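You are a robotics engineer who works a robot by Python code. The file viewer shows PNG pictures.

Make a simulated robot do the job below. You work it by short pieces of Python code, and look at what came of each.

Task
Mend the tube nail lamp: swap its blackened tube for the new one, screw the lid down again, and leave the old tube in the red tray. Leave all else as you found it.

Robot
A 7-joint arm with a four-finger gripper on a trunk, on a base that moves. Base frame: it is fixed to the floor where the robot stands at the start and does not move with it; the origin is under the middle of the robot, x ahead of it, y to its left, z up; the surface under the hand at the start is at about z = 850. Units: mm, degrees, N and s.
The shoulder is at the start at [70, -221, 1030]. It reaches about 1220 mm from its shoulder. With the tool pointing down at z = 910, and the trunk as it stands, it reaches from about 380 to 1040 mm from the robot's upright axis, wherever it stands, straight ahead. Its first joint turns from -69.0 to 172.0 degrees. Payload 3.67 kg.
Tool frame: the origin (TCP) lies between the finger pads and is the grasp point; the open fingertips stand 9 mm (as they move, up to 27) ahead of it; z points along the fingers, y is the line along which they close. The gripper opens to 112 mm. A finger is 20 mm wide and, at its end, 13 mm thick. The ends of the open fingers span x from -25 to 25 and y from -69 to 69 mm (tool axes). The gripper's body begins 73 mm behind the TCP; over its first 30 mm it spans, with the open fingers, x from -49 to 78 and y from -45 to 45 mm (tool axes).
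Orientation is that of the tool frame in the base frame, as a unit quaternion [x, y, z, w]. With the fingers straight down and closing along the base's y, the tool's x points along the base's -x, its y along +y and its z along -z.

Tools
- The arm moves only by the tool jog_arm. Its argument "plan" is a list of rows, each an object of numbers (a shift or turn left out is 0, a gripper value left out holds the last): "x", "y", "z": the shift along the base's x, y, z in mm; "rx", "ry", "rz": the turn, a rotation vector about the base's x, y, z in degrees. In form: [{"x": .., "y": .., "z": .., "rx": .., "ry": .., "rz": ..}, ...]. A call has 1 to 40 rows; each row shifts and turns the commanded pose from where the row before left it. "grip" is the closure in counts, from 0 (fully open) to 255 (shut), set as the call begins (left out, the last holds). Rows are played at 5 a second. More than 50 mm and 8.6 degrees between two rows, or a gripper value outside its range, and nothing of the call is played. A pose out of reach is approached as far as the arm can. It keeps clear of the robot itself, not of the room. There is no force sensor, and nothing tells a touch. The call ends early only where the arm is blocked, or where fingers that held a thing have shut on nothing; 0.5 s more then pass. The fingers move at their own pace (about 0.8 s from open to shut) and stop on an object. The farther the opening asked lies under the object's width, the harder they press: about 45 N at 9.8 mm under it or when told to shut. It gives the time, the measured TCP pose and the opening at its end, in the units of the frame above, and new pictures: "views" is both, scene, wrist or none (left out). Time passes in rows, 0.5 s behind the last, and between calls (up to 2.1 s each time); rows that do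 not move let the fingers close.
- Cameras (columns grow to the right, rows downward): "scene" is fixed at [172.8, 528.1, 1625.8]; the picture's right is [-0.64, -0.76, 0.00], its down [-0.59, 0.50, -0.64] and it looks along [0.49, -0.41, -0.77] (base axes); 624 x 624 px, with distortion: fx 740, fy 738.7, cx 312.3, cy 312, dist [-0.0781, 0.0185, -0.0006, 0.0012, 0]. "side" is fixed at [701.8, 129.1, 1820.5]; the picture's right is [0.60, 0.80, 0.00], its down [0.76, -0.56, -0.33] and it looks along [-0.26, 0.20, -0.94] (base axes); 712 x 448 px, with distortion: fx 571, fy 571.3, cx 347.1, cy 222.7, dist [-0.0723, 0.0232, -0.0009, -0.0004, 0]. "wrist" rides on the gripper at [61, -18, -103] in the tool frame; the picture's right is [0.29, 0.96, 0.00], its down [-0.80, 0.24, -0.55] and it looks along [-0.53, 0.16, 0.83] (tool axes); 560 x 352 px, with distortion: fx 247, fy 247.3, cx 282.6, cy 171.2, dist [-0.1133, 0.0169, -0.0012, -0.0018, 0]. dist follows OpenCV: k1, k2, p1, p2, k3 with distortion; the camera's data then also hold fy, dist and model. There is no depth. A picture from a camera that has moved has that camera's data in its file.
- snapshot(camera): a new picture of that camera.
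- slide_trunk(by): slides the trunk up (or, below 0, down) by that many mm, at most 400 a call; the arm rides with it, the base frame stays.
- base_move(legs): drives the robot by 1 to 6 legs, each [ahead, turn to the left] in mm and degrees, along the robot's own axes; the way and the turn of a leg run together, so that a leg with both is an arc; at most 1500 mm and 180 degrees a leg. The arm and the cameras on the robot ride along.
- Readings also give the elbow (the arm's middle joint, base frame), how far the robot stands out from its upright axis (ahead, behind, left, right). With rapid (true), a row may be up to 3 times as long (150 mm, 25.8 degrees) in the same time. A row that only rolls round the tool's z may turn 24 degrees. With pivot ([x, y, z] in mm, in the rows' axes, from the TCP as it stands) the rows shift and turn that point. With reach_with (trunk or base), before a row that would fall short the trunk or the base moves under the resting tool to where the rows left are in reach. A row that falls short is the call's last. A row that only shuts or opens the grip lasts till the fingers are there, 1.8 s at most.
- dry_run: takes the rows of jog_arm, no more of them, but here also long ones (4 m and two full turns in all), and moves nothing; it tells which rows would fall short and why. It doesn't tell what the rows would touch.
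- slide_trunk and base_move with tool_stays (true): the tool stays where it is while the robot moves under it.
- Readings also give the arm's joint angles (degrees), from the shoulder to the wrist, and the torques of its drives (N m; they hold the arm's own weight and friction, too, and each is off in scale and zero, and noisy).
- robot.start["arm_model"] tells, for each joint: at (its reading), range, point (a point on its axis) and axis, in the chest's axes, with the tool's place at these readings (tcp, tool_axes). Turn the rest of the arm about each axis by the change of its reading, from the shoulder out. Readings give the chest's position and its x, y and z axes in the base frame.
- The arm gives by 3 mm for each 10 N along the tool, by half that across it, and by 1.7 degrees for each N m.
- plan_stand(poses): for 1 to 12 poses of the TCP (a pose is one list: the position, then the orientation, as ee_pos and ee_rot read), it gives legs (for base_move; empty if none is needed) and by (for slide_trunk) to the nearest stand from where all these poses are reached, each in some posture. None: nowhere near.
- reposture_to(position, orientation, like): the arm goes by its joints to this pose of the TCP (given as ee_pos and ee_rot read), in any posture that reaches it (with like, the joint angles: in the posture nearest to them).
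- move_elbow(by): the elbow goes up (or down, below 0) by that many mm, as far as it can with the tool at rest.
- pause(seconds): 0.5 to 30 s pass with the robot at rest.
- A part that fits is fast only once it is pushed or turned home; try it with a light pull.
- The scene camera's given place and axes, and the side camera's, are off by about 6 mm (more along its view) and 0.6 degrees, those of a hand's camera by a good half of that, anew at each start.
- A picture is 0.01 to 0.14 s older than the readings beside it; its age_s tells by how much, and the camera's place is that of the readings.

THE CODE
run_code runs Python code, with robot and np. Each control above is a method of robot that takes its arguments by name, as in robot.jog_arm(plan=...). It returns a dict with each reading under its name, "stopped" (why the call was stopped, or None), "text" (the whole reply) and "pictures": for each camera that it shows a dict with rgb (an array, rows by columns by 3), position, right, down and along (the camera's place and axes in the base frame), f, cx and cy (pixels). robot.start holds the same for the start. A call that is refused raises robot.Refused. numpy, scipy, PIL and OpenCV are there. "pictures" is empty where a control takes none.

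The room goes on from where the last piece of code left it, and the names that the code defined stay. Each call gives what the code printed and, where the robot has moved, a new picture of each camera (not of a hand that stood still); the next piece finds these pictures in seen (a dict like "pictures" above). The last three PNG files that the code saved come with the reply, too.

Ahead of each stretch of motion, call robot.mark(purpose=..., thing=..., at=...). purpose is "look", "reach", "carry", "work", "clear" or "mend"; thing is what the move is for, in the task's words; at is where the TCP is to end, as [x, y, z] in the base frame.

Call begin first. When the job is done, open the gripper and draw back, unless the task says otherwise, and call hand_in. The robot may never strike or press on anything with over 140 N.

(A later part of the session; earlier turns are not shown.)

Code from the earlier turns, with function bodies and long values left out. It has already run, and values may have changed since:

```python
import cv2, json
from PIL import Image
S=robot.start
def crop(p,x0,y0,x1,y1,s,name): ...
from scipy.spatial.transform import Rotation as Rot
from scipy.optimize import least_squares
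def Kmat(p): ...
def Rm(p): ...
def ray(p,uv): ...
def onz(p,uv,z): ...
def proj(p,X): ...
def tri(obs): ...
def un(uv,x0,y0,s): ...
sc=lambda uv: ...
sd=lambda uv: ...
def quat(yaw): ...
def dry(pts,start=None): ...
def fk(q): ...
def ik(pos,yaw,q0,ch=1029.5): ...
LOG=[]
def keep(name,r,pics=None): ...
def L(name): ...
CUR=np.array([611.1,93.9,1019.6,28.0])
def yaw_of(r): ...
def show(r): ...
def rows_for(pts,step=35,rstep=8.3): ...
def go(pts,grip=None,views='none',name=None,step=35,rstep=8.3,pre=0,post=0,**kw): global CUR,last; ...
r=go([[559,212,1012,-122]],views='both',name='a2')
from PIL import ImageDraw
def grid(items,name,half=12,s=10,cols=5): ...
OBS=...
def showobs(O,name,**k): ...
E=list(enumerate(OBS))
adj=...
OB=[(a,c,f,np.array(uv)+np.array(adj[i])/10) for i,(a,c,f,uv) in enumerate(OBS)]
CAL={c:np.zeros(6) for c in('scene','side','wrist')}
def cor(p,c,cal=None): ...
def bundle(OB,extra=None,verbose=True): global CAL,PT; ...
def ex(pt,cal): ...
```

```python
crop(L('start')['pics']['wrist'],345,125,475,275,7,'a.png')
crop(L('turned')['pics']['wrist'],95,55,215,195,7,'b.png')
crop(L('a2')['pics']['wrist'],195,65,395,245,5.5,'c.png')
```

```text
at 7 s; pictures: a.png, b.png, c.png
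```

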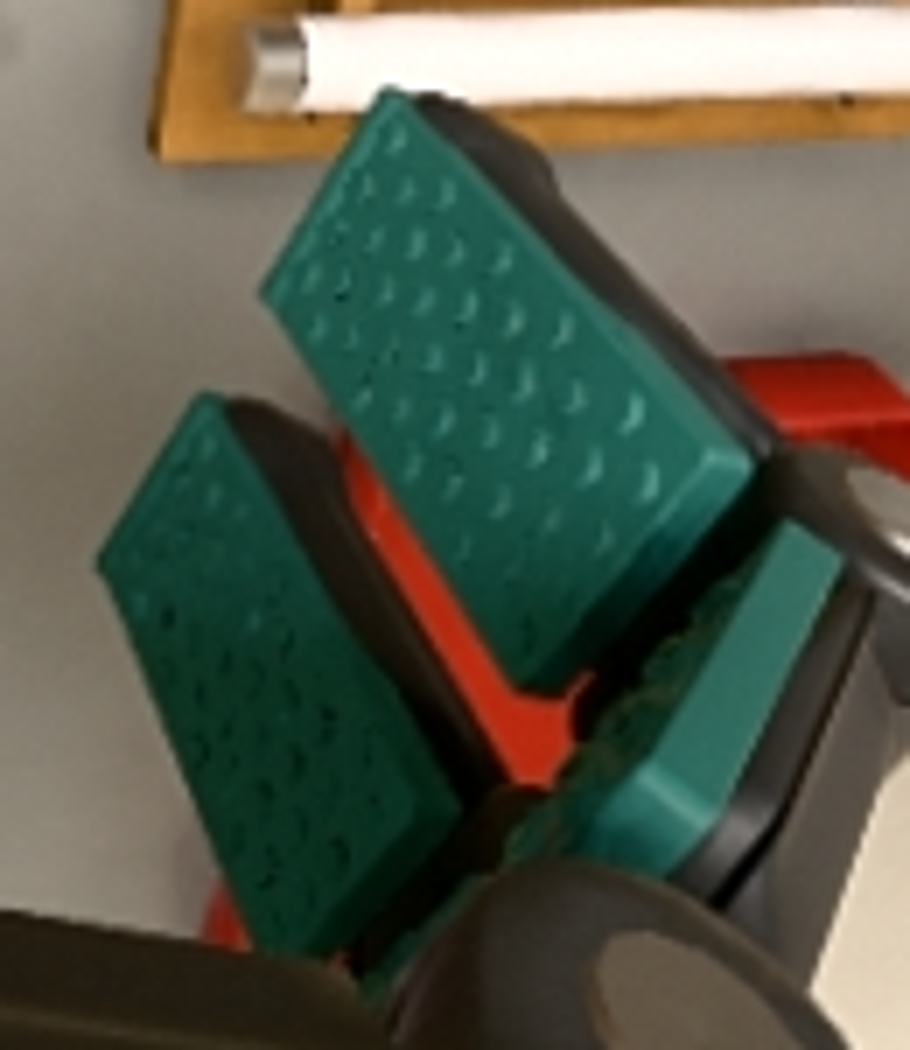

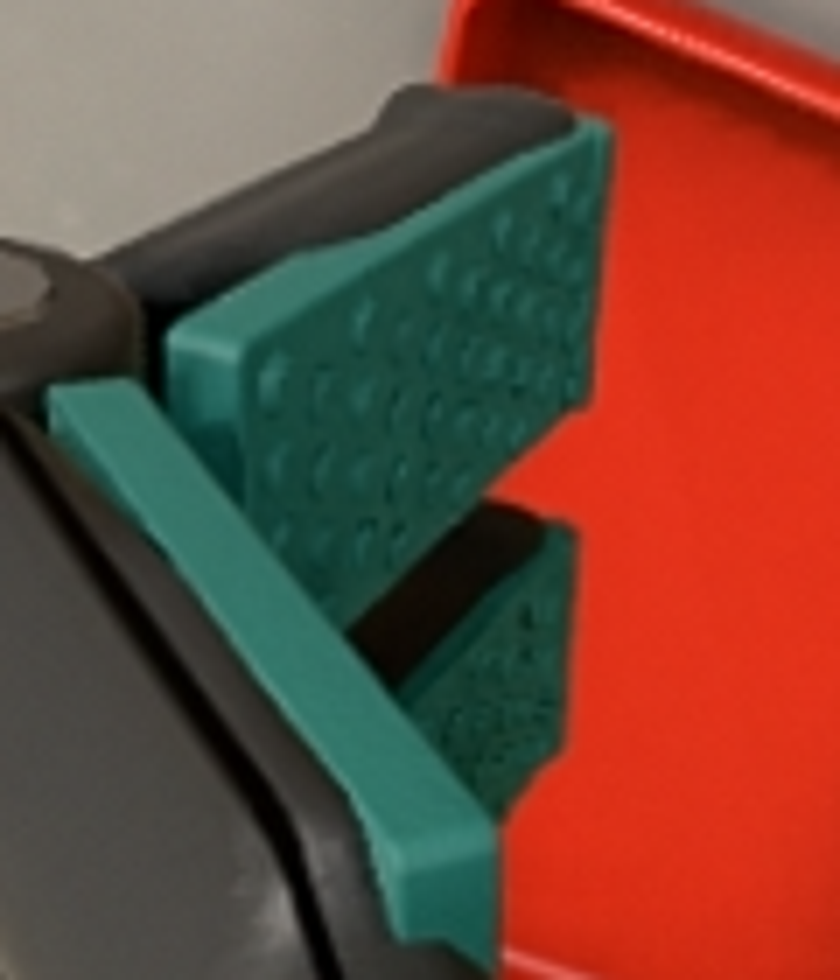

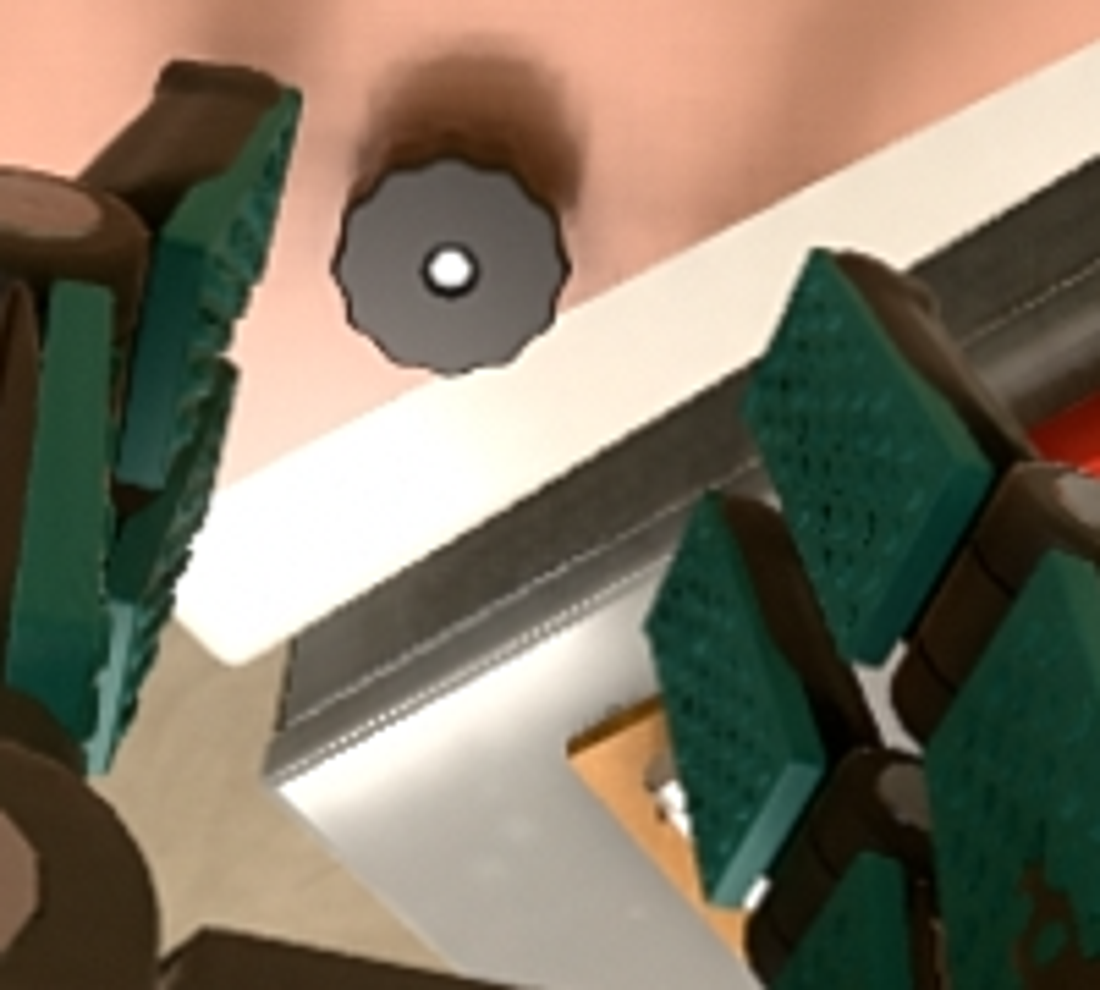

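```python
RC=Rot.from_rotvec([-28.97,-21.41,71.07],degrees=True).as_matrix()
WT=dict(L('start')['pics']['wrist']);WT['position']=np.array([61.,-18.3,-103.]);WT['right'],WT['down'],WT['along']=RC.T
FO=[]
for sgn,w,box,pts in[(1,112,(345,125,7),[(385,85),(258,293),(203,390),(96,566)]),(-1,112,(95,55,7),[(613,125),(591,403),(579,527),(562,750)]),(1,52.4,(195,65,5.5),[(811,247),(742,405),(705,490),(643,625)]),(-1,52.4,(195,65,5.5),[(303,92),(266,272),(239,368),(205,520)])]:
    for i,uv in enumerate(pts): FO.append((sgn,w,i,np.array(un(uv,*box))))
def fres(x):
    cal={'wrist':x[:6]};c=cor(WT,'wrist',cal);xo,xi,z0,z1,dy=x[6:];r=[]
    for sgn,w,i,uv in FO: r+=list((proj(c,[[xo,xi,-xi,-xo][i],sgn*(w/2+dy),z0 if w>100 else z1])[0]-uv)/.4)
    return np.r_[r,(xo-25)/.4,(z0-9)/.4,dy/1,x[:6]/[3,3,3,.5,.5,.5]]
s=least_squares(fres,np.r_[np.zeros(6),25,5,9,25,0]);print(np.round(s.x,2).tolist(),np.sqrt(np.diag(np.linalg.inv(s.jac.T@s.jac))),s.fun)
for l,rr in((L('start'),S),(L('a2'),last)):
    p,R,_=fk(rr['joint angles']);A=np.array(rr['chest axes']).T
    pw=l['pics']['wrist'];Rt=Rm(pw).T@RC.T
    print(l['pos'],A@p+rr['chest position'],pw['position']-Rt@WT['position'],rr['chest position'])
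print(seen['wrist']['position'],L('a2')['pics']['wrist']['position'])
```

```text
[-1.9, 2.74, -2.51, 0.02, 0.24, 0.11, 24.79, 5.26, 9.06, 26.22, 0.27] [0.8 0.8 0.6 0.3 0.3 0.1 0.1 0.1 0.4 0.5 0.2] [-0.2 -0.2  1.2 -0.1 -0.9  1.4  0.3 -1.1  0.6  0.1 -0.6 -1.1 -0.1  1.6  0.4 -0.4  0.4 -1.3 -1.   1.9 -0.4 -0.1  0.3  0.3  0.4 -0.8 -2.2  1.8  0.8 -0.8  1.1
 -1.  -0.5  0.2  0.3 -0.6  0.9 -0.8  0.   0.5  0.2]
[ 583.8 -203.2 1018.7] [ 582.8 -204.2 1019.1] [ 582.4 -203.4 1019.4] [-0.4, -0.1, 1029.5]
[ 558.9  211.4 1009.8] [ 557.8  211.6 1010.7] [ 558.2  212.1 1009.6] [-0.2, -0.2, 1029.5]
[ 575.1  274.  1112.3] [ 575.1  274.  1112.3]
at 7 s; pictures: none, as the robot has not moved
```

```python
def pert(p,v):
    q=dict(p);R=Rot.from_rotvec(np.radians(v[3:])).as_matrix()
    q['position']=p['position']+v[:3];q['right'],q['down'],q['along']=(R@Rm(p).T).T;return q
PERT={};FG=np.array([25,5,9,26,0.])
def cam(a,c): 
    p=cor(L(a)['pics'][c],c)
    return pert(p,PERT[a]) if c=='wrist' and a in PERT else p
def bundle(OB,extra=None,quiet=()):
    global CAL,PT,PERT,FG
    names=sorted({o[2] for o in OB});ws=sorted({o[0] for o in OB if o[1]=='wrist'})
    X0=[tri([(cam(a,c),uv) for a,c,f,uv in OB if f==n])[0] for n in names];n0=18+3*len(names)
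    def unpack(x): return {c:x[6*i:6*i+6] for i,c in enumerate(('scene','side','wrist'))},{n:x[18+3*i:21+3*i] for i,n in enumerate(names)},{a:x[n0+6*i:n0+6*i+6] for i,a in enumerate(ws)},x[-5:]
    def f(x):
        cal,pt,pe,fg=unpack(x);res=[];cc={}
        for a,c,n,uv in OB:
            if (a,c) not in cc:
                p=cor(L(a)['pics'][c],c,cal);cc[a,c]=pert(p,pe[a]) if c=='wrist' else p
            res+=list((proj(cc[a,c],pt[n])[0]-uv)/(0.25 if n[0]=='s' else 0.45))
        for c in ('scene','side'): res+=list(cal[c]/np.array([4,4,7,.4,.4,.4]))
        for a in ws: res+=list(pe[a]/[.35,.35,.35,.07,.07,.07])
        res+=list(fres(np.r_[cal['wrist'],fg]))
        if extra: res+=list(extra(pt,cal))
        return np.array(res)
    s=least_squares(f,np.r_[CAL['scene'],CAL['side'],CAL['wrist'],np.ravel(X0),np.zeros(6*len(ws)),FG],loss='soft_l1',f_scale=1.5,max_nfev=25)
    CAL,PT,PERT,FG=unpack(s.x);sg=np.sqrt(np.diag(np.linalg.inv(s.jac.T@s.jac)));sp=unpack(sg)[1]
    for c in CAL: print(c,np.round(CAL[c],2).tolist())
    for n in names:
        if n[0] not in quiet: print(n,PT[n],'+-',sp[n])
    print({a:np.round(v,2).tolist() for a,v in PERT.items()},FG)
    print([(o[0],o[1],o[2],np.round(s.fun[2*i:2*i+2],1).tolist()) for i,o in enumerate(OB) if np.abs(s.fun[2*i:2*i+2]).max()>1.8],'rms',np.sqrt(np.mean(s.fun**2)))
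bundle(OB,ex)
c=cam('a2','wrist');z=PT['sR'][2]
a,b=[onz(c,un(uv,195,65,5.5),z) for uv in((333,270),(571,268))];print('knob dia',np.linalg.norm(a-b))
c=cam('a1','wrist')
for u,v in(((384,402),(474,402)),((365,402),(499,402))):
    a,b=[onz(c,un(uv,305,0,12),z) for uv in(u,v)];print('dia',np.linalg.norm(a-b))
crop(L('turned')['pics']['wrist'],410,135,560,270,7,'a.png')
```

```text
scene [0.13, 5.72, -2.64, -0.22, -0.15, -0.21]
side [1.74, -0.95, 4.22, 0.33, -0.11, -0.27]
wrist [-1.73, 1.66, -2.23, -0.45, 0.18, 0.06]
cFL [594.9 453.7 946.4] +- [0.8 1.1 0.8]
cFR [653.6 225.  946.4] +- [0.4 0.4 0.8]
cNL [405.2 405.5 946.4] +- [0.9 1.  0.8]
cNR [463.9 176.6 946.4] +- [0.5 0.6 0.8]
kFL [580.8  62.5 856.3] +- [0.5 0.5 1. ]
kFR [631.4 -78.4 856.3] +- [0.7 0.7 1. ]
kNL [535.   45.8 856.2] +- [0.5 0.6 1. ]
kNR [584.9 -95.9 856.3] +- [0.6 0.6 1. ]
pNL [ 639.1 -163.6  858.6] +- [1.  0.7 1.7]
pNR [ 698.1 -285.4  858.2] +- [1.4 1.1 1.8]
sL [504.3 413.7 960.6] +- [0.6 0.9 0.8]
sR [554.4 217.6 960.6] +- [0.3 0.4 0.8]
{'a1': [0.12, -0.4, -0.1, -0.04, -0.01, -0.01], 'a2': [-0.02, 0.11, 0.14, -0.02, 0.01, -0.01], 'start': [-0.12, -0.07, -0.18, -0.03, 0.04, 0.03], 'turned': [0.04, 0.28, 0.17, 0.05, -0.0, -0.0]} [24.8  5.2  9.  25.7  0.1]
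[('a1', 'wrist', 'cFR', [-2.3, 0.3]), ('start', 'scene', 'pNR', [1.9, -1.5])] rms 0.6963564618805768
knob dia 28.452230499968195
dia 4.544183224643209
dia 6.766920726679066
at 7 s; pictures: a.png
```

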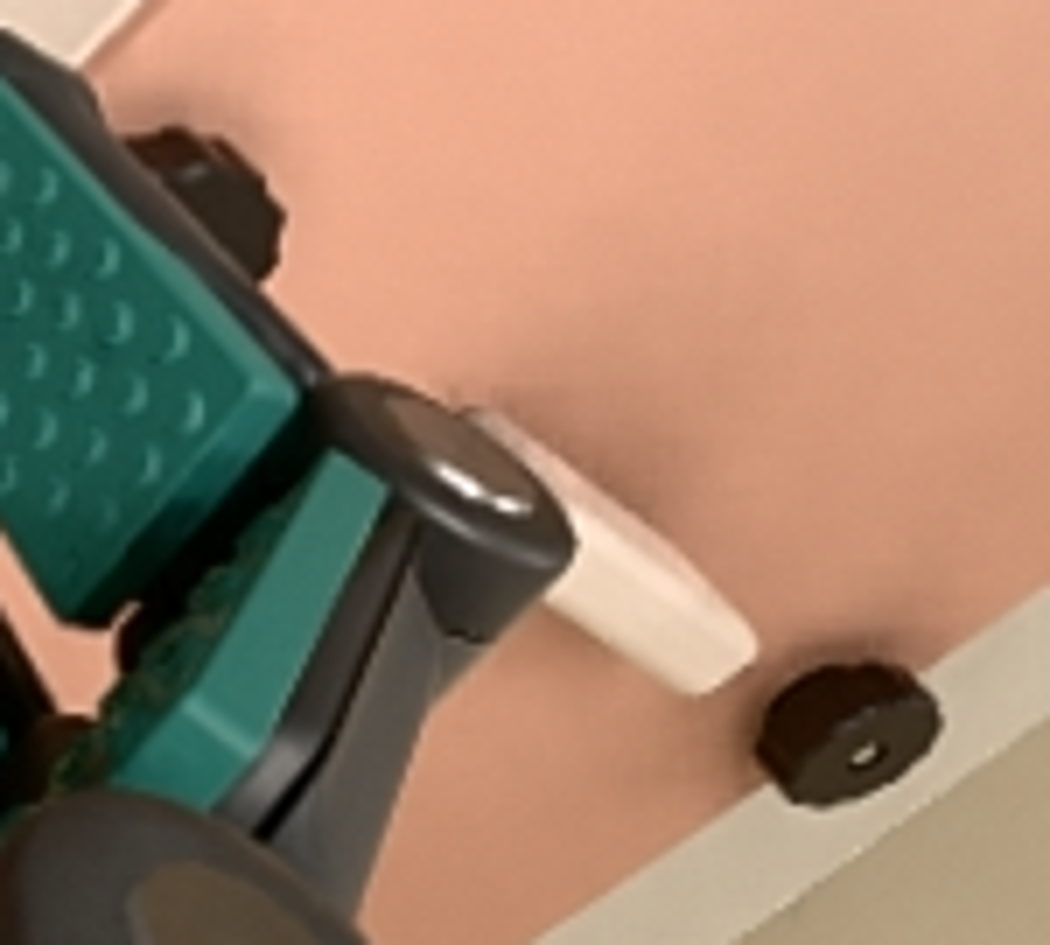

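```python
def tcp_cam(p):
    Rt=Rm(p).T@RC.T;return p['position']-Rt@WT['position'],Rt
for l in LOG: print(l['name'],l['pos'],tcp_cam(l['pics']['wrist'])[0])
robot.mark(purpose='reach',thing="the lid's right screw",at=[554.4,217.6,976.5])
r=go([[555,217.8,993,-131,12],[555,217.8,978.3,-135,8]],views='both',name='a3')
t,Rt=tcp_cam(r['pictures']['wrist']);print(t,np.degrees(Rt[:2,2]))
c=cam('a3','wrist');uv=proj(c,PT['sR'])[0];print(uv)
grid([('sR',c,uv)],'a.png',half=45,s=9,cols=1)
```

```text
start [ 583.8 -203.2 1018.7] [ 582.4 -203.4 1019.4]
turned [ 611.1   93.9 1019.6] [ 609.3   93.  1017. ]
a1 [ 580.8  159.3 1019.1] [ 579.6  161.3 1018.5]
a2 [ 558.9  211.4 1009.8] [ 558.2  212.1 1009.6]
t 8.3 pos [554.0, 217.7, 977.2] yaw -135.2 tilt [0. 0.] w 52.4 | cmd [ 555.   217.8  978.3 -135. ] | stop None
   q [166.5, -15.5, 8.9, 119.3, 17.6, -45.9, 163.2] tq [20.04, 14.39, -3.84, -13.64, 0.66, 0.25, 0.09]
[553.1 219.6 976.5] [-0.  0.]
[288.4 144.8]
at 8 s; pictures: scene, wrist, side, a.png
```

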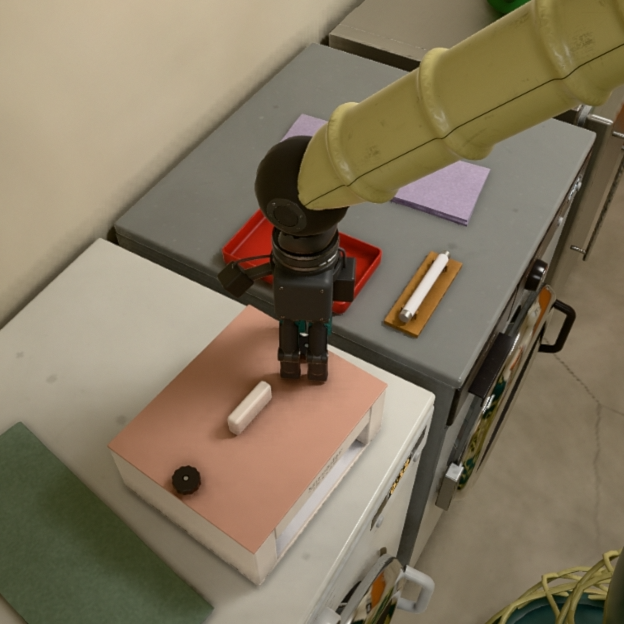

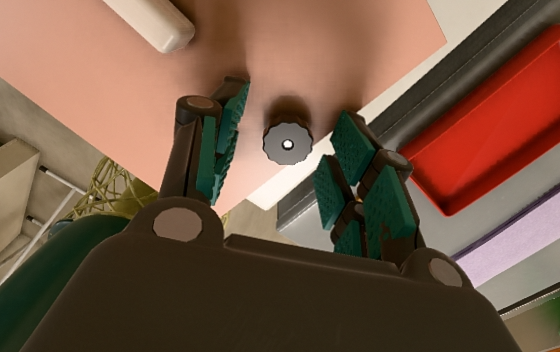

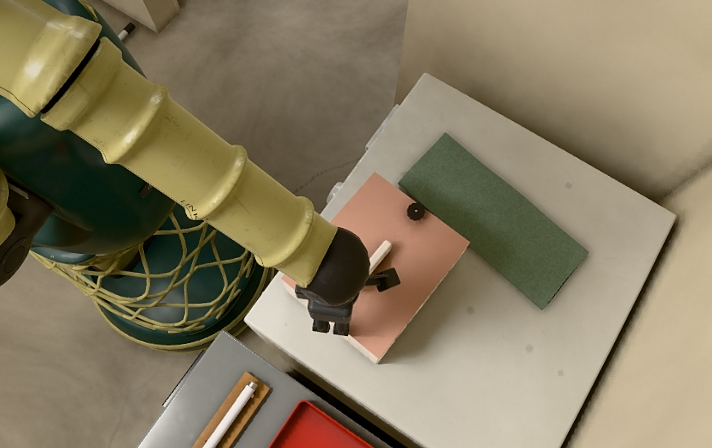

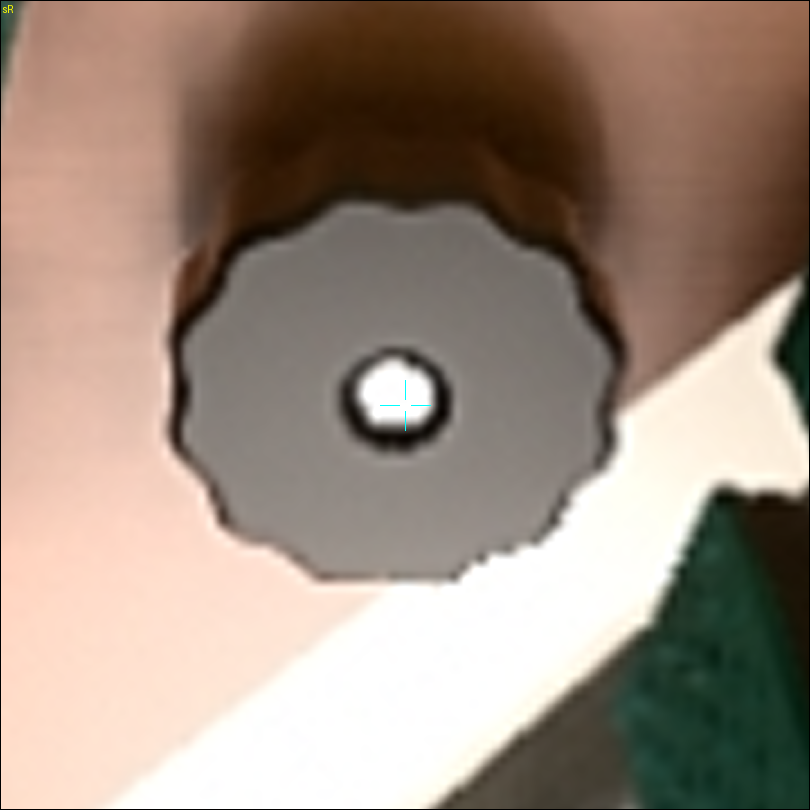

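```python
WC=cor(WT,'wrist')
uv=np.array([287.4,143.5])
for z in (15,16,17): 
    o=onz(WC,uv,z);print(np.round(o,2).tolist(),np.round(Rt@o,2).tolist())
r2=robot.snapshot(camera='wrist');print(r2['text']);print(tcp_cam(r2['pictures']['wrist'])[0])
OB+=[('a3','wrist','sR',uv)]
c=cam('a3','wrist')
grid([('cFR',c,proj(c,PT['cFR'])[0])],'a.png',half=10,cols=1);print(proj(c,PT['cFR']))
print(robot.dry_run(plan=[{'rz':82}]*4)['text'])
```

```text
[0.53, 1.5, 15.0] [1.43, -0.67, -15.0]
[0.04, 1.67, 16.0] [1.21, -1.15, -16.0]
[-0.46, 1.85, 17.0] [0.98, -1.62, -17.0]
taken
[553.1 219.6 976.5]
[[447.2  43.5]]
every row is in reach
at 8 s; pictures: scene, wrist, side, a.png
```

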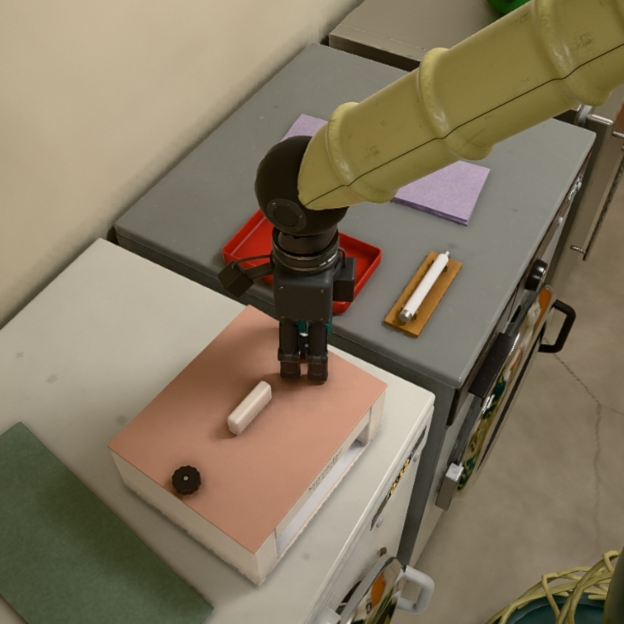

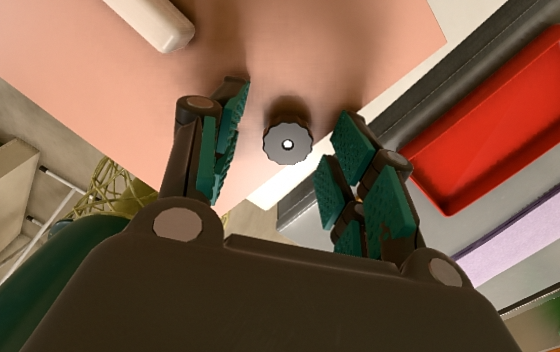

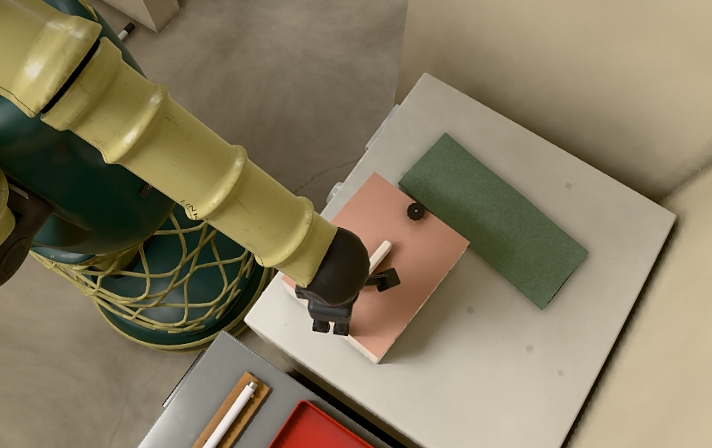

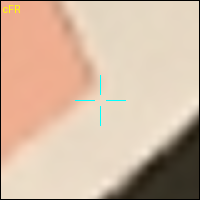

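```python
OB+=[('a3','wrist','cFR',np.array([446.7,41.4]))]
robot.mark(purpose='work',thing="the lid's right screw",at=[554.4,217.6,977])
r=go([[556,216.9,978.3,-135]],grip=220,post=2,views='wrist',name='g1')
try:
    r=go([[556,216.9,978.6,-87]],rstep=16,views='both',name='g2')
except robot.Refused as e:
    print('refused',e)
    r=go([[556,216.9,978.3,-87]],rstep=16,views='both',name='g2')
grid([(n,L(n)['pics']['wrist'],(286,143)) for n in('g1','g2')],'a.png',half=45,s=6,cols=2)
for n in('g1','g2'): print(tcp_cam(L(n)['pics']['wrist'])[0])
```

```text
t 9.0 pos [554.8, 217.0, 977.5] yaw -135.2 tilt [0. 0.] w 25.3 | cmd [ 556.   216.9  978.3 -135. ] | stop None
   q [166.4, -15.4, 8.7, 119.3, 17.6, -46.0, 163.0] tq [19.05, 13.8, -3.61, -13.29, 0.67, 0.26, 0.08]
t 10.0 pos [555.0, 216.9, 977.6] yaw -86.9 tilt [0.2 0. ] w 25.3 | cmd [556.  216.9 978.6 -87. ] | stop None
   q [164.2, -4.5, 15.8, 119.3, -0.4, -44.1, 131.6] tq [19.32, 8.62, -0.17, -13.07, 0.62, 0.11, 0.21]
[554.9 217.8 977.3]
[554.3 217.7 976.3]
at 10 s; pictures: scene, wrist, side, a.png
```

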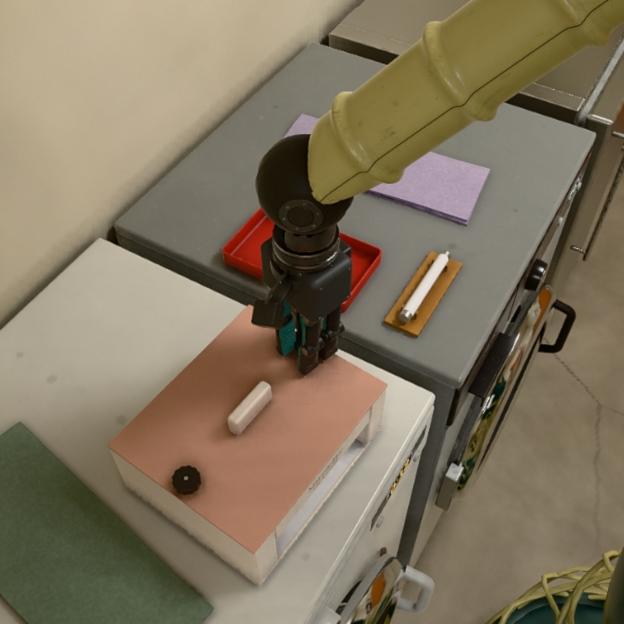

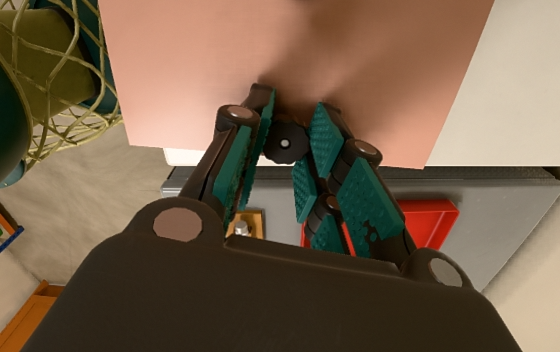

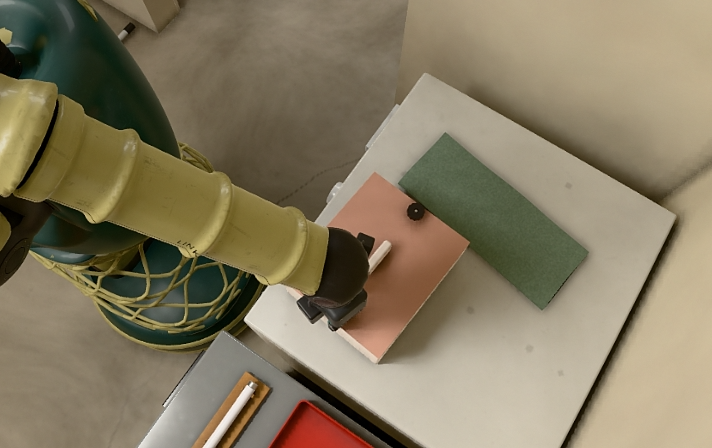

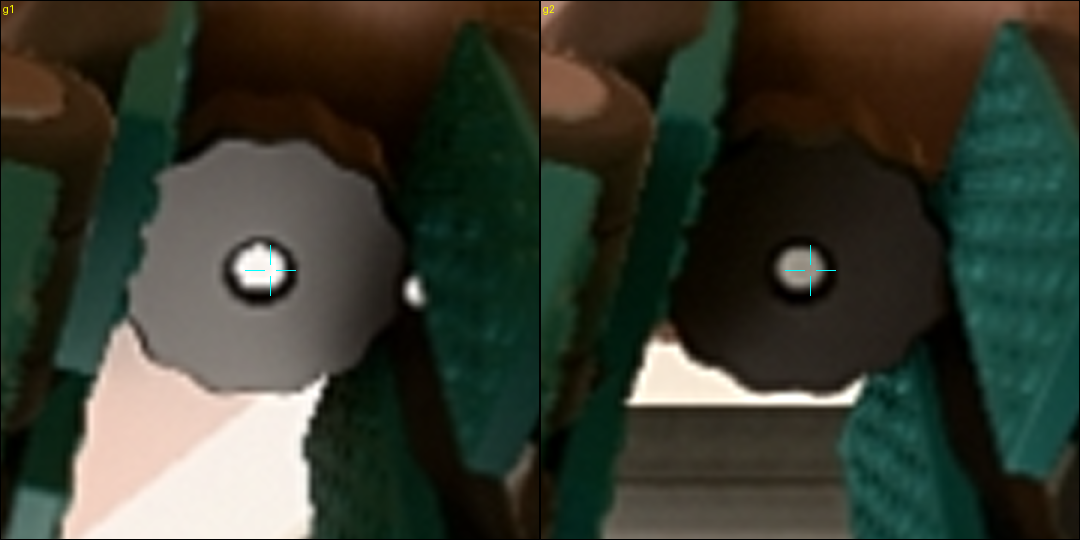

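```python
def ortho(c,ctr,half,s,yaw=0,gain=1):
    n=int(2*half*s);g=(np.arange(n)-n/2+.5)/s;U,V=np.meshgrid(g,g);a=np.radians(yaw)
    ex_=np.array([np.cos(a),np.sin(a),0]);ey_=np.array([-np.sin(a),np.cos(a),0])
    X=np.array(ctr,float)-V.reshape(-1,1)*ex_-U.reshape(-1,1)*ey_
    m=proj(c,X).reshape(n,n,2).astype('float32')
    im=cv2.remap(np.asarray(c['rgb']).astype('uint8'),m[...,0],m[...,1],cv2.INTER_CUBIC)
    return (255*(im/255.)**(1/gain)).astype('uint8')
ims=[]
for n,uv in(('a3',(287.4,144.2)),('g1',(284.3,143.2)),('g2',(284.6,143.2))):
    c=cam(n,'wrist');ctr=onz(c,uv,961);print(ctr);ims.append(ortho(c,ctr,20,10,gain=1.8))
Image.fromarray(np.hstack(ims)).save('a.png')
def lampcheck(pics,name):
    it=[]
    for c in('scene','side'):
        for f in('cNL','cFL','cFR','cNR','sL'):
            it.append((c+f,pics[c],[o[3] for o in OB if o[:3]==('start',c,f)][0]))
    grid(it,name,half=10)
lampcheck(seen,'b.png')
```

```text
[554.2 218.3 961. ]
[554.6 217.5 961. ]
[554.4 217.8 961. ]
at 10 s; pictures: a.png, b.png
```

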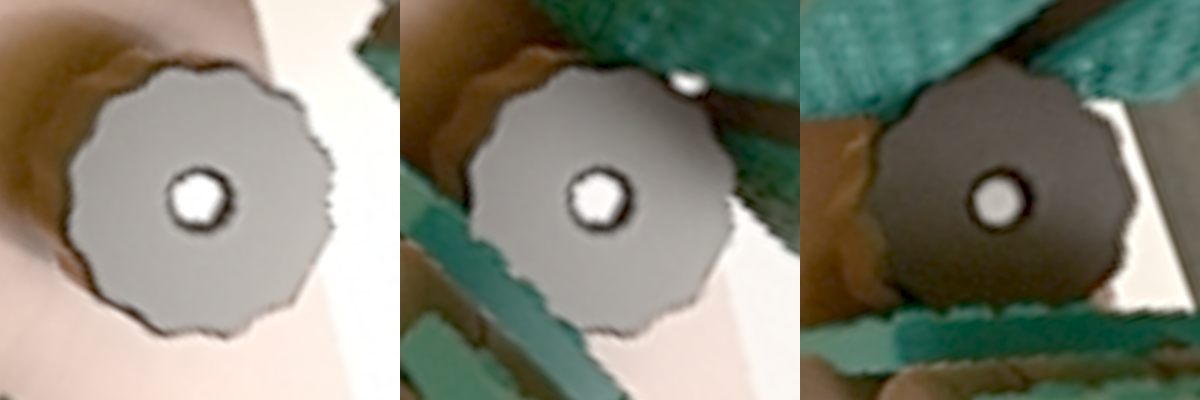

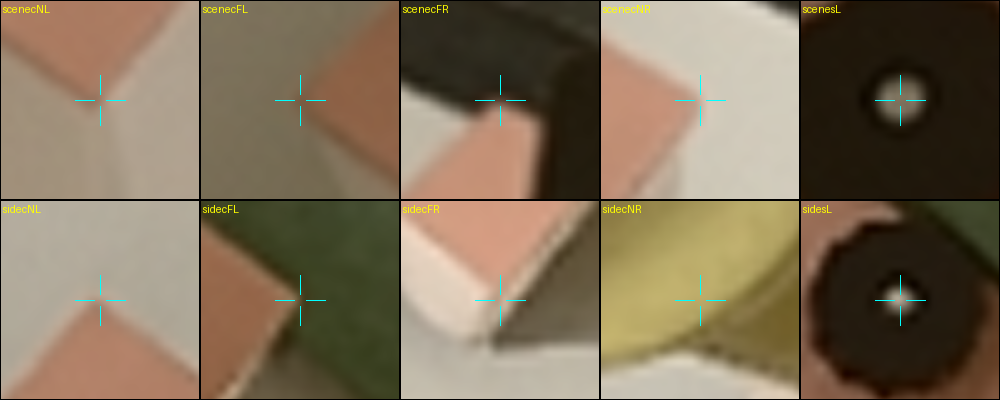

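```python
print(robot.dry_run(plan=[{'rz':73}]*4+[{'rz':5}]*8)['text'])
r=go([[556,216.9,980.3,205]],rstep=21,views='both',name='g3')
grid([(n,L(n)['pics']['wrist'],(286,143)) for n in('g2','g3')],'a.png',half=45,s=6,cols=2)
print(tcp_cam(L('g3')['pics']['wrist'])[0])
```

```text
every row is in reach
t 13.2 pos [555.5, 215.7, 978.1] yaw -155.2 tilt [-0.   0.1] w 25.3 | cmd [556.  216.9 980.3 205. ] | stop None
   q [128.1, 37.5, 66.6, 119.3, -63.0, -77.7, -104.3] tq [26.81, -5.86, 18.87, -8.18, 0.78, 0.88, 0.18]
[556.1 216.4 977.6]
at 13 s; pictures: scene, wrist, side, a.png
```

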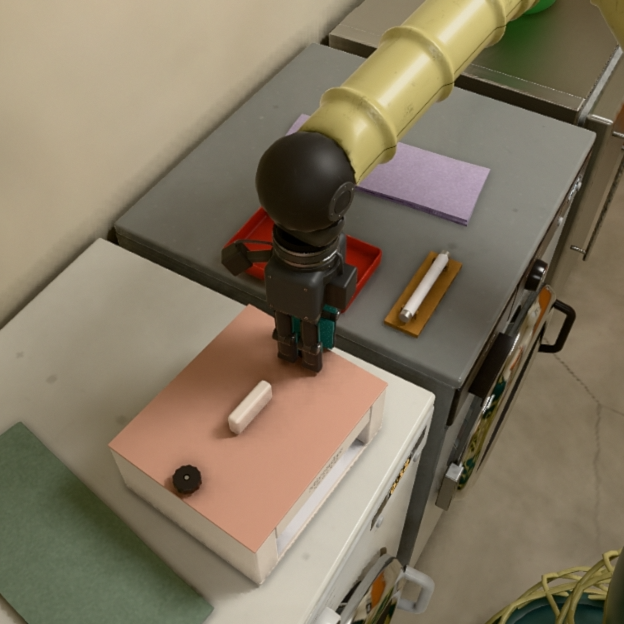

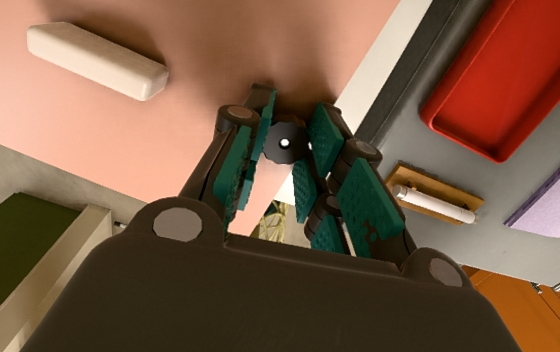

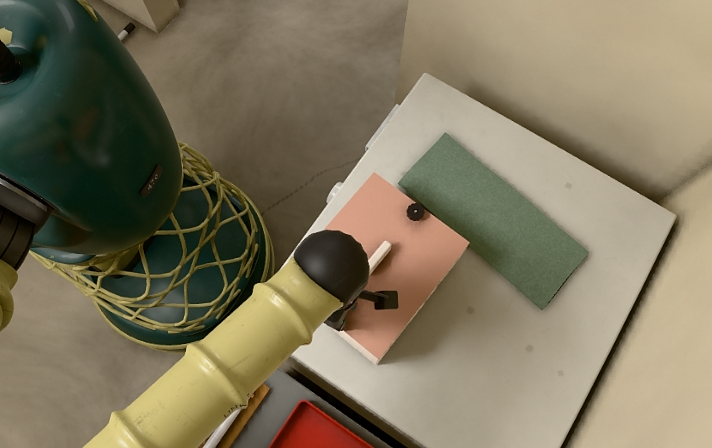

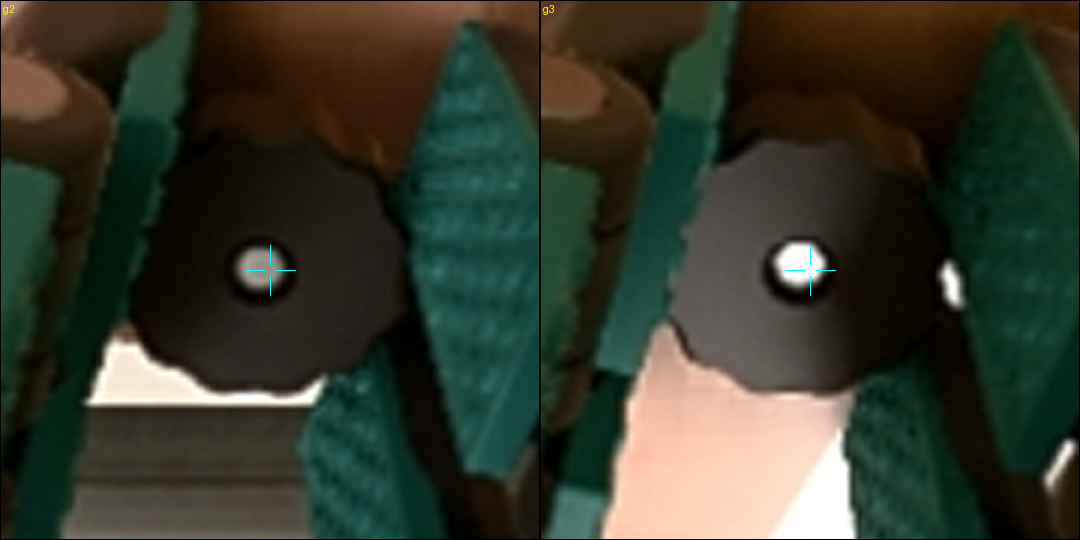

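```python
r=go([[556,216.9,979.3,255]],rstep=20);print(r['elbow'])
r=go([[556,216.9,979.0,-135]],grip=168,pre=1,rstep=23.5,views='both',name='g4')
r=go([[556,216.9,979.6,235],[556,216.9,981.5,255]],grip=215,pre=2,rstep=21,views='both',name='g5');print(r['elbow'])
grid([(n,L(n)['pics']['wrist'],(286,143)) for n in('g4','g5')],'a.png',half=45,s=6,cols=2)
for n in('g4','g5'):print(tcp_cam(L(n)['pics']['wrist'])[0])
```

```text
t 14.3 pos [555.7, 215.6, 978.2] yaw -104.8 tilt [-0.1 -0.1] w 25.3 | cmd [556.  216.9 979.3 255. ] | stop None
   q [122.9, 38.9, 72.7, 119.2, -65.7, -82.0, -152.5] tq [26.13, -6.35, 17.75, -6.03, 0.83, 1.01, 0.06]
[626.1, -259.7, 1250.1]
t 18.6 pos [555.3, 216.2, 977.9] yaw -135.2 tilt [-0.1 -0. ] w 38.5 | cmd [ 556.   216.9  979.  -135. ] | stop None
   q [166.3, -14.3, 9.4, 119.3, 15.9, -45.7, 164.8] tq [20.34, 12.81, -3.01, -13.27, 0.79, 0.07, -0.02]
t 23.5 pos [554.6, 217.4, 979.8] yaw -105.0 tilt [-0.1  0.2] w 25.3 | cmd [556.  216.9 981.5 255. ] | stop None
   q [122.4, 39.1, 73.4, 119.3, -66.1, -82.4, -152.0] tq [28.67, -5.28, 19.33, -7.75, 0.69, 0.64, 0.17]
[630.4, -258.4, 1249.8]
[554.3 217.3 976.4]
[554.2 216.3 976.9]
at 23 s; pictures: scene, wrist, side, a.png
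```

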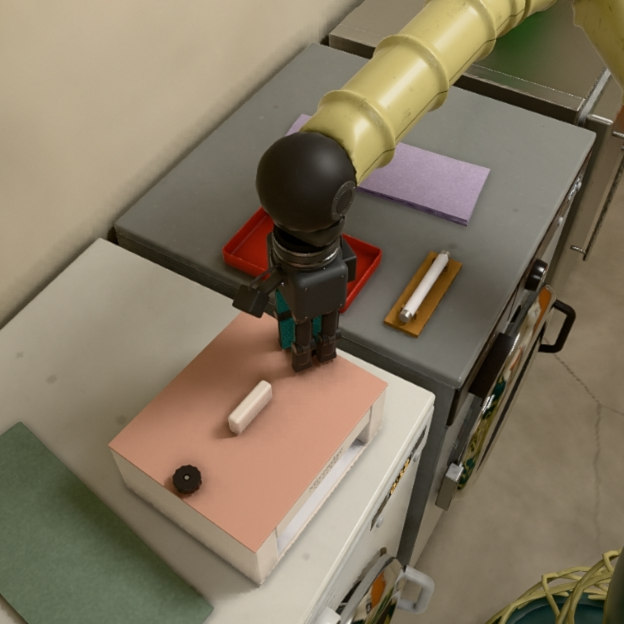

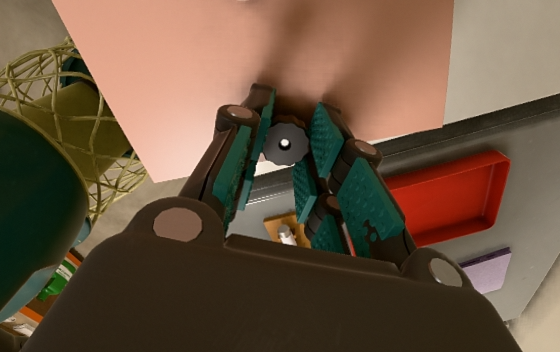

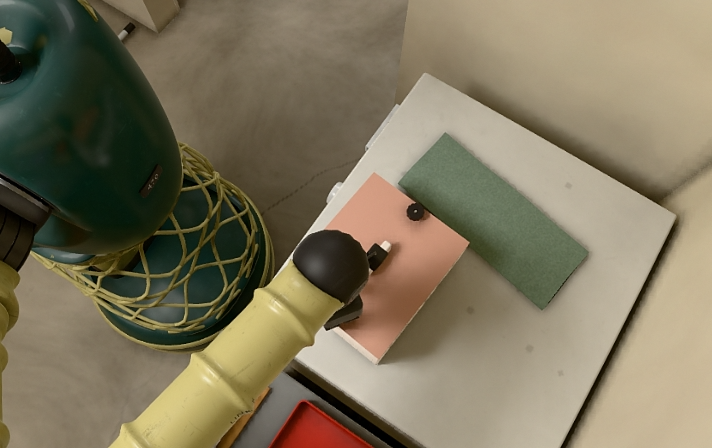

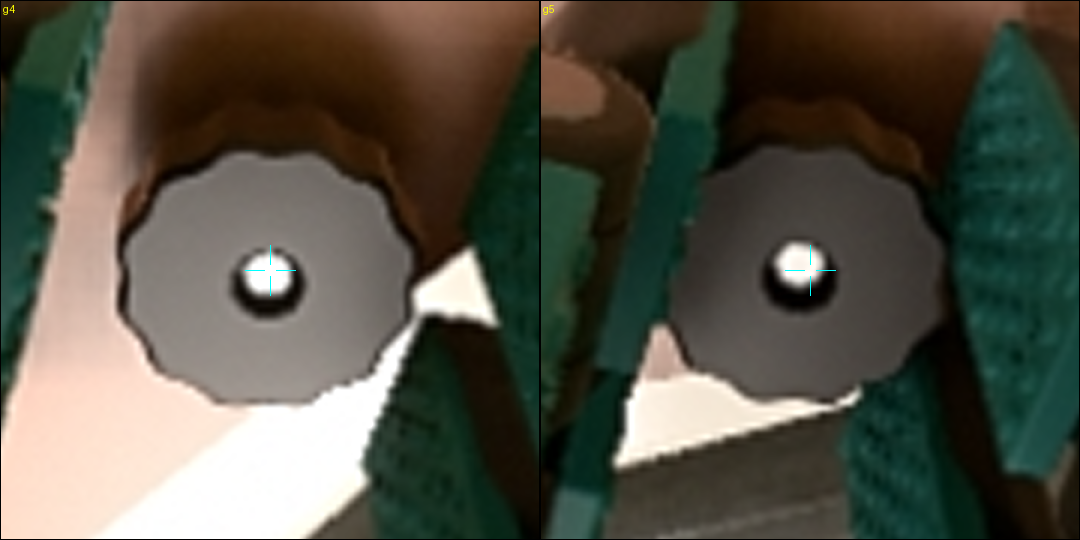

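```python
r=go([[556,216.9,980.0,-135]],grip=168,pre=1,rstep=23.5,views='wrist',name='g6')
r=go([[556,216.9,980.9,235],[556,216.9,983,255]],grip=215,pre=2,rstep=21,views='both',name='g7')
grid([(n,L(n)['pics']['wrist'],(286,143)) for n in('g6','g7')],'a.png',half=45,s=6,cols=2)
for n in('g6','g7'):print(tcp_cam(L(n)['pics']['wrist'])[0])
```

```text
t 27.9 pos [554.9, 215.5, 978.7] yaw -135.0 tilt [-0.1  0.2] w 38.1 | cmd [ 556.   216.9  980.  -135. ] | stop None
   q [166.1, -13.2, 9.9, 119.4, 14.8, -45.4, 165.5] tq [19.65, 14.18, -2.13, -13.74, 0.56, 0.33, 0.1]
Traceback (most recent call last):
  File "code18", line 3, in <module>
    r=go([[556,216.9,980.9,235],[556,216.9,983,255]],grip=215,pre=2,rstep=21,views='both',name='g7')
  File "code6", line 26, in go
    r=robot.jog_arm(**a);CUR=cur;last=r;show(r)
Refused: row 21 steps farther than a row can; nothing moved
at 28 s; pictures: scene, wrist, side
```

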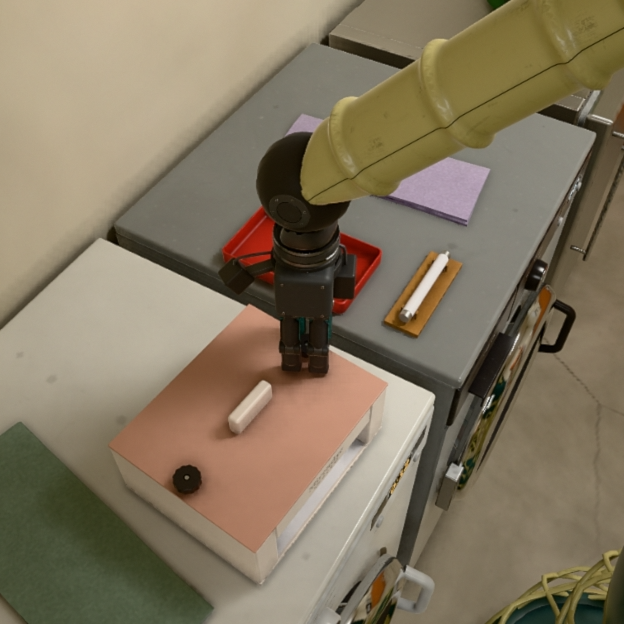

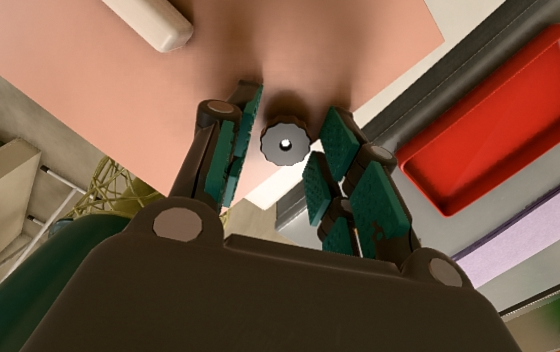

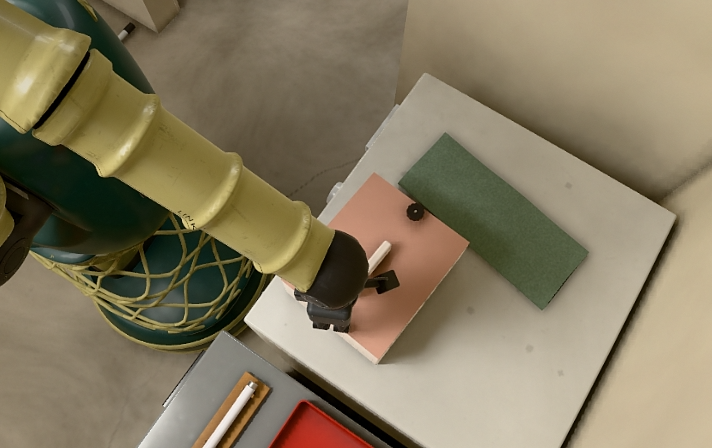

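```python
r=go([[556,216.9,980.8,215],[556,216.9,983.2,255]],grip=215,pre=2,rstep=21,views='both',name='g7')
grid([(n,L(n)['pics']['wrist'],(286,143)) for n in('g6','g7')],'a.png',half=45,s=6,cols=2)
for n in('g6','g7'):print(tcp_cam(L(n)['pics']['wrist'])[0])
```

```text
t 32.8 pos [555.1, 215.9, 978.6] yaw -104.7 tilt [-0.   0.3] w 25.2 | cmd [556.  216.9 983.2 255. ] | stop None
   q [122.1, 39.2, 73.8, 119.3, -66.2, -82.6, -152.2] tq [28.81, -5.63, 19.97, -7.55, 0.69, 0.57, 0.2]
[554.5 216.  976. ]
[552.8 217.2 977.9]
at 33 s; pictures: scene, wrist, side, a.png
```

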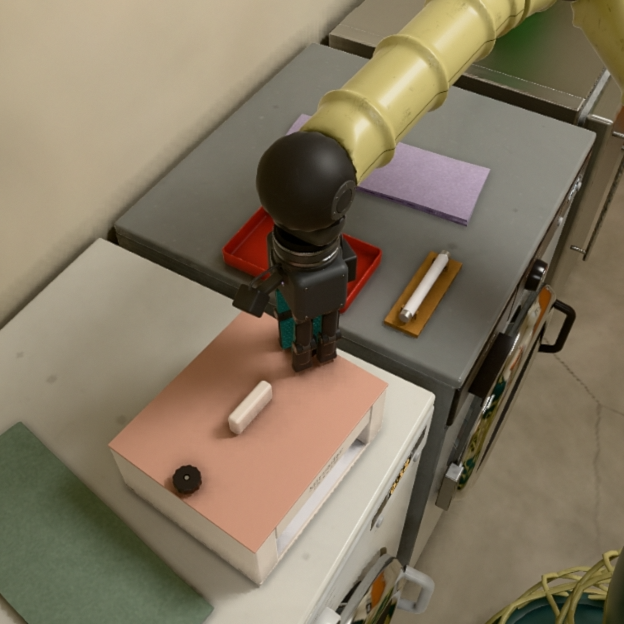

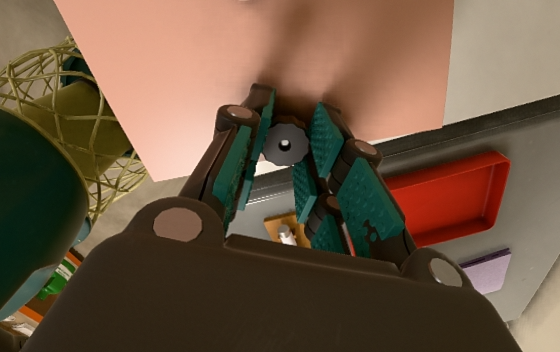

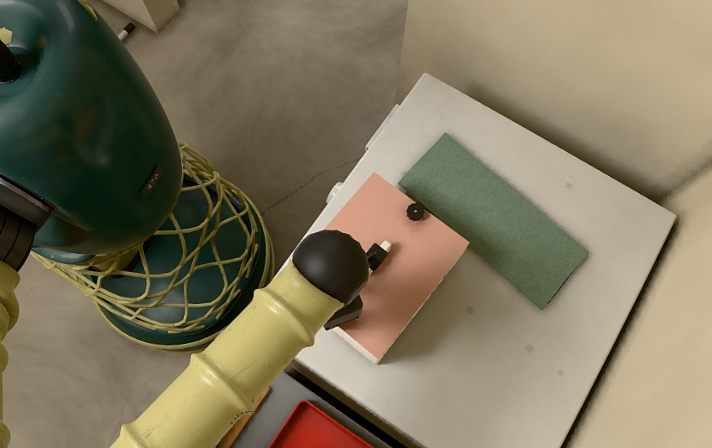

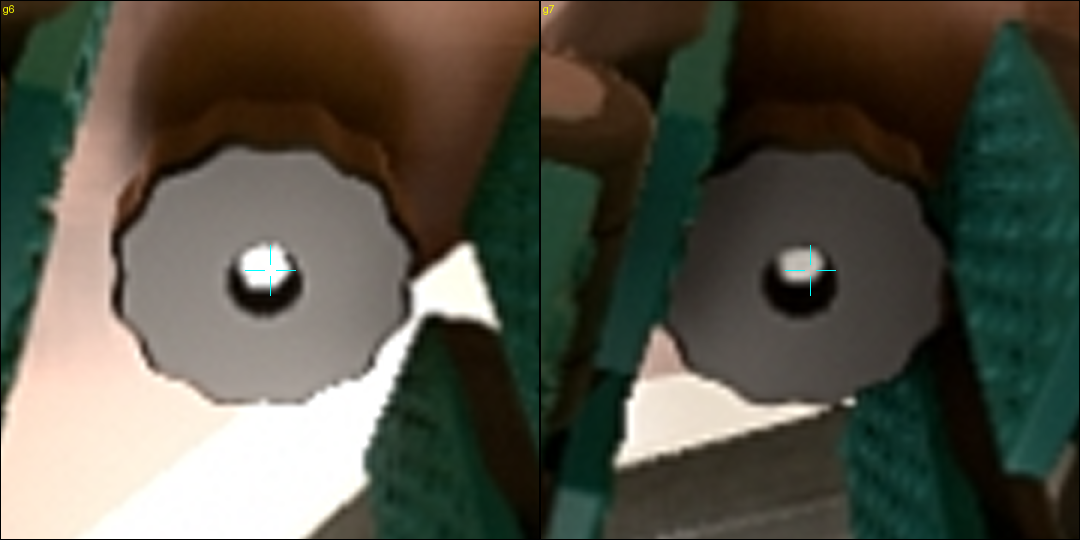

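```python
def gray(p): return cv2.cvtColor(np.asarray(p['rgb']).astype('uint8'),cv2.COLOR_RGB2GRAY).astype('float32')
def shift(p,q,box):
    x0,y0,x1,y1=box;M=np.array([[1,0,x0],[0,1,y0]],'float32')
    cc,M=cv2.findTransformECC(gray(p)[y0:y1,x0:x1],gray(q),M,cv2.MOTION_TRANSLATION,(3,100,1e-6),None,3)
    return np.round(M[:,2]-[x0,y0],2).tolist(),round(cc,3)
print('g5-g7',shift(L('g5')['pics']['scene'],L('g7')['pics']['scene'],(280,255,345,315)))
print('a3-g4',shift(L('a3')['pics']['scene'],L('g4')['pics']['scene'],(275,255,335,315)))
print('per mm',np.round(proj(cam('g5','scene'),[555,217,1081])-proj(cam('g5','scene'),[555,217,1080]),2).tolist())
for n in('a3','g1','g4','g6'): print(n,shift(L('a3')['pics']['wrist'],L(n)['pics']['wrist'],(120,5,200,60)),shift(L('a3')['pics']['wrist'],L(n)['pics']['wrist'],(420,20,460,60)))
print(last['text'])
```

```text
g5-g7 ([-0.22, -0.21], 0.975)
a3-g4 ([-0.96, -1.36], 0.948)
per mm [[-0.01, -0.68]]
a3 ([-0.01, -0.0], 1.0) ([-0.03, -0.03], 0.999)
g1 ([-3.27, -0.82], 0.965) ([-2.65, 0.01], 0.997)
g4 ([-1.98, 1.7], 0.983) ([-2.34, -0.62], 0.998)
g6 ([-1.83, -0.58], 0.983) ([-2.04, -0.04], 0.997)
time: 32.8
ee_pos: [555.1, 215.9, 978.6]
ee_rot: [0.792, 0.611, 0.001, -0.002]
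gripper_width: 25.2
joint angles: [122.1, 39.2, 73.8, 119.3, -66.2, -82.6, -152.2]
joint torques: [28.81, -5.63, 19.97, -7.55, 0.69, 0.57, 0.2]
elbow: [631.7, -257.1, 1245.8]
joints allow a turn about the tool's z of: [360.0, -20.0]
trunk travel left (down, up): [-478.0, 362.0]
robot x, y, heading: [-1.5, -0.9, 28.0]
stands out: [644.0, 280.0, 300.0, 610.0]
chest position: [-0.1, -0.2, 1029.7]
chest axes: [[0.8831, 0.4692, -0.0003], [-0.4692, 0.8831, 0.0005], [0.0004, -0.0003, 1.0]]
at 33 s; pictures: none, as the robot has not moved
```

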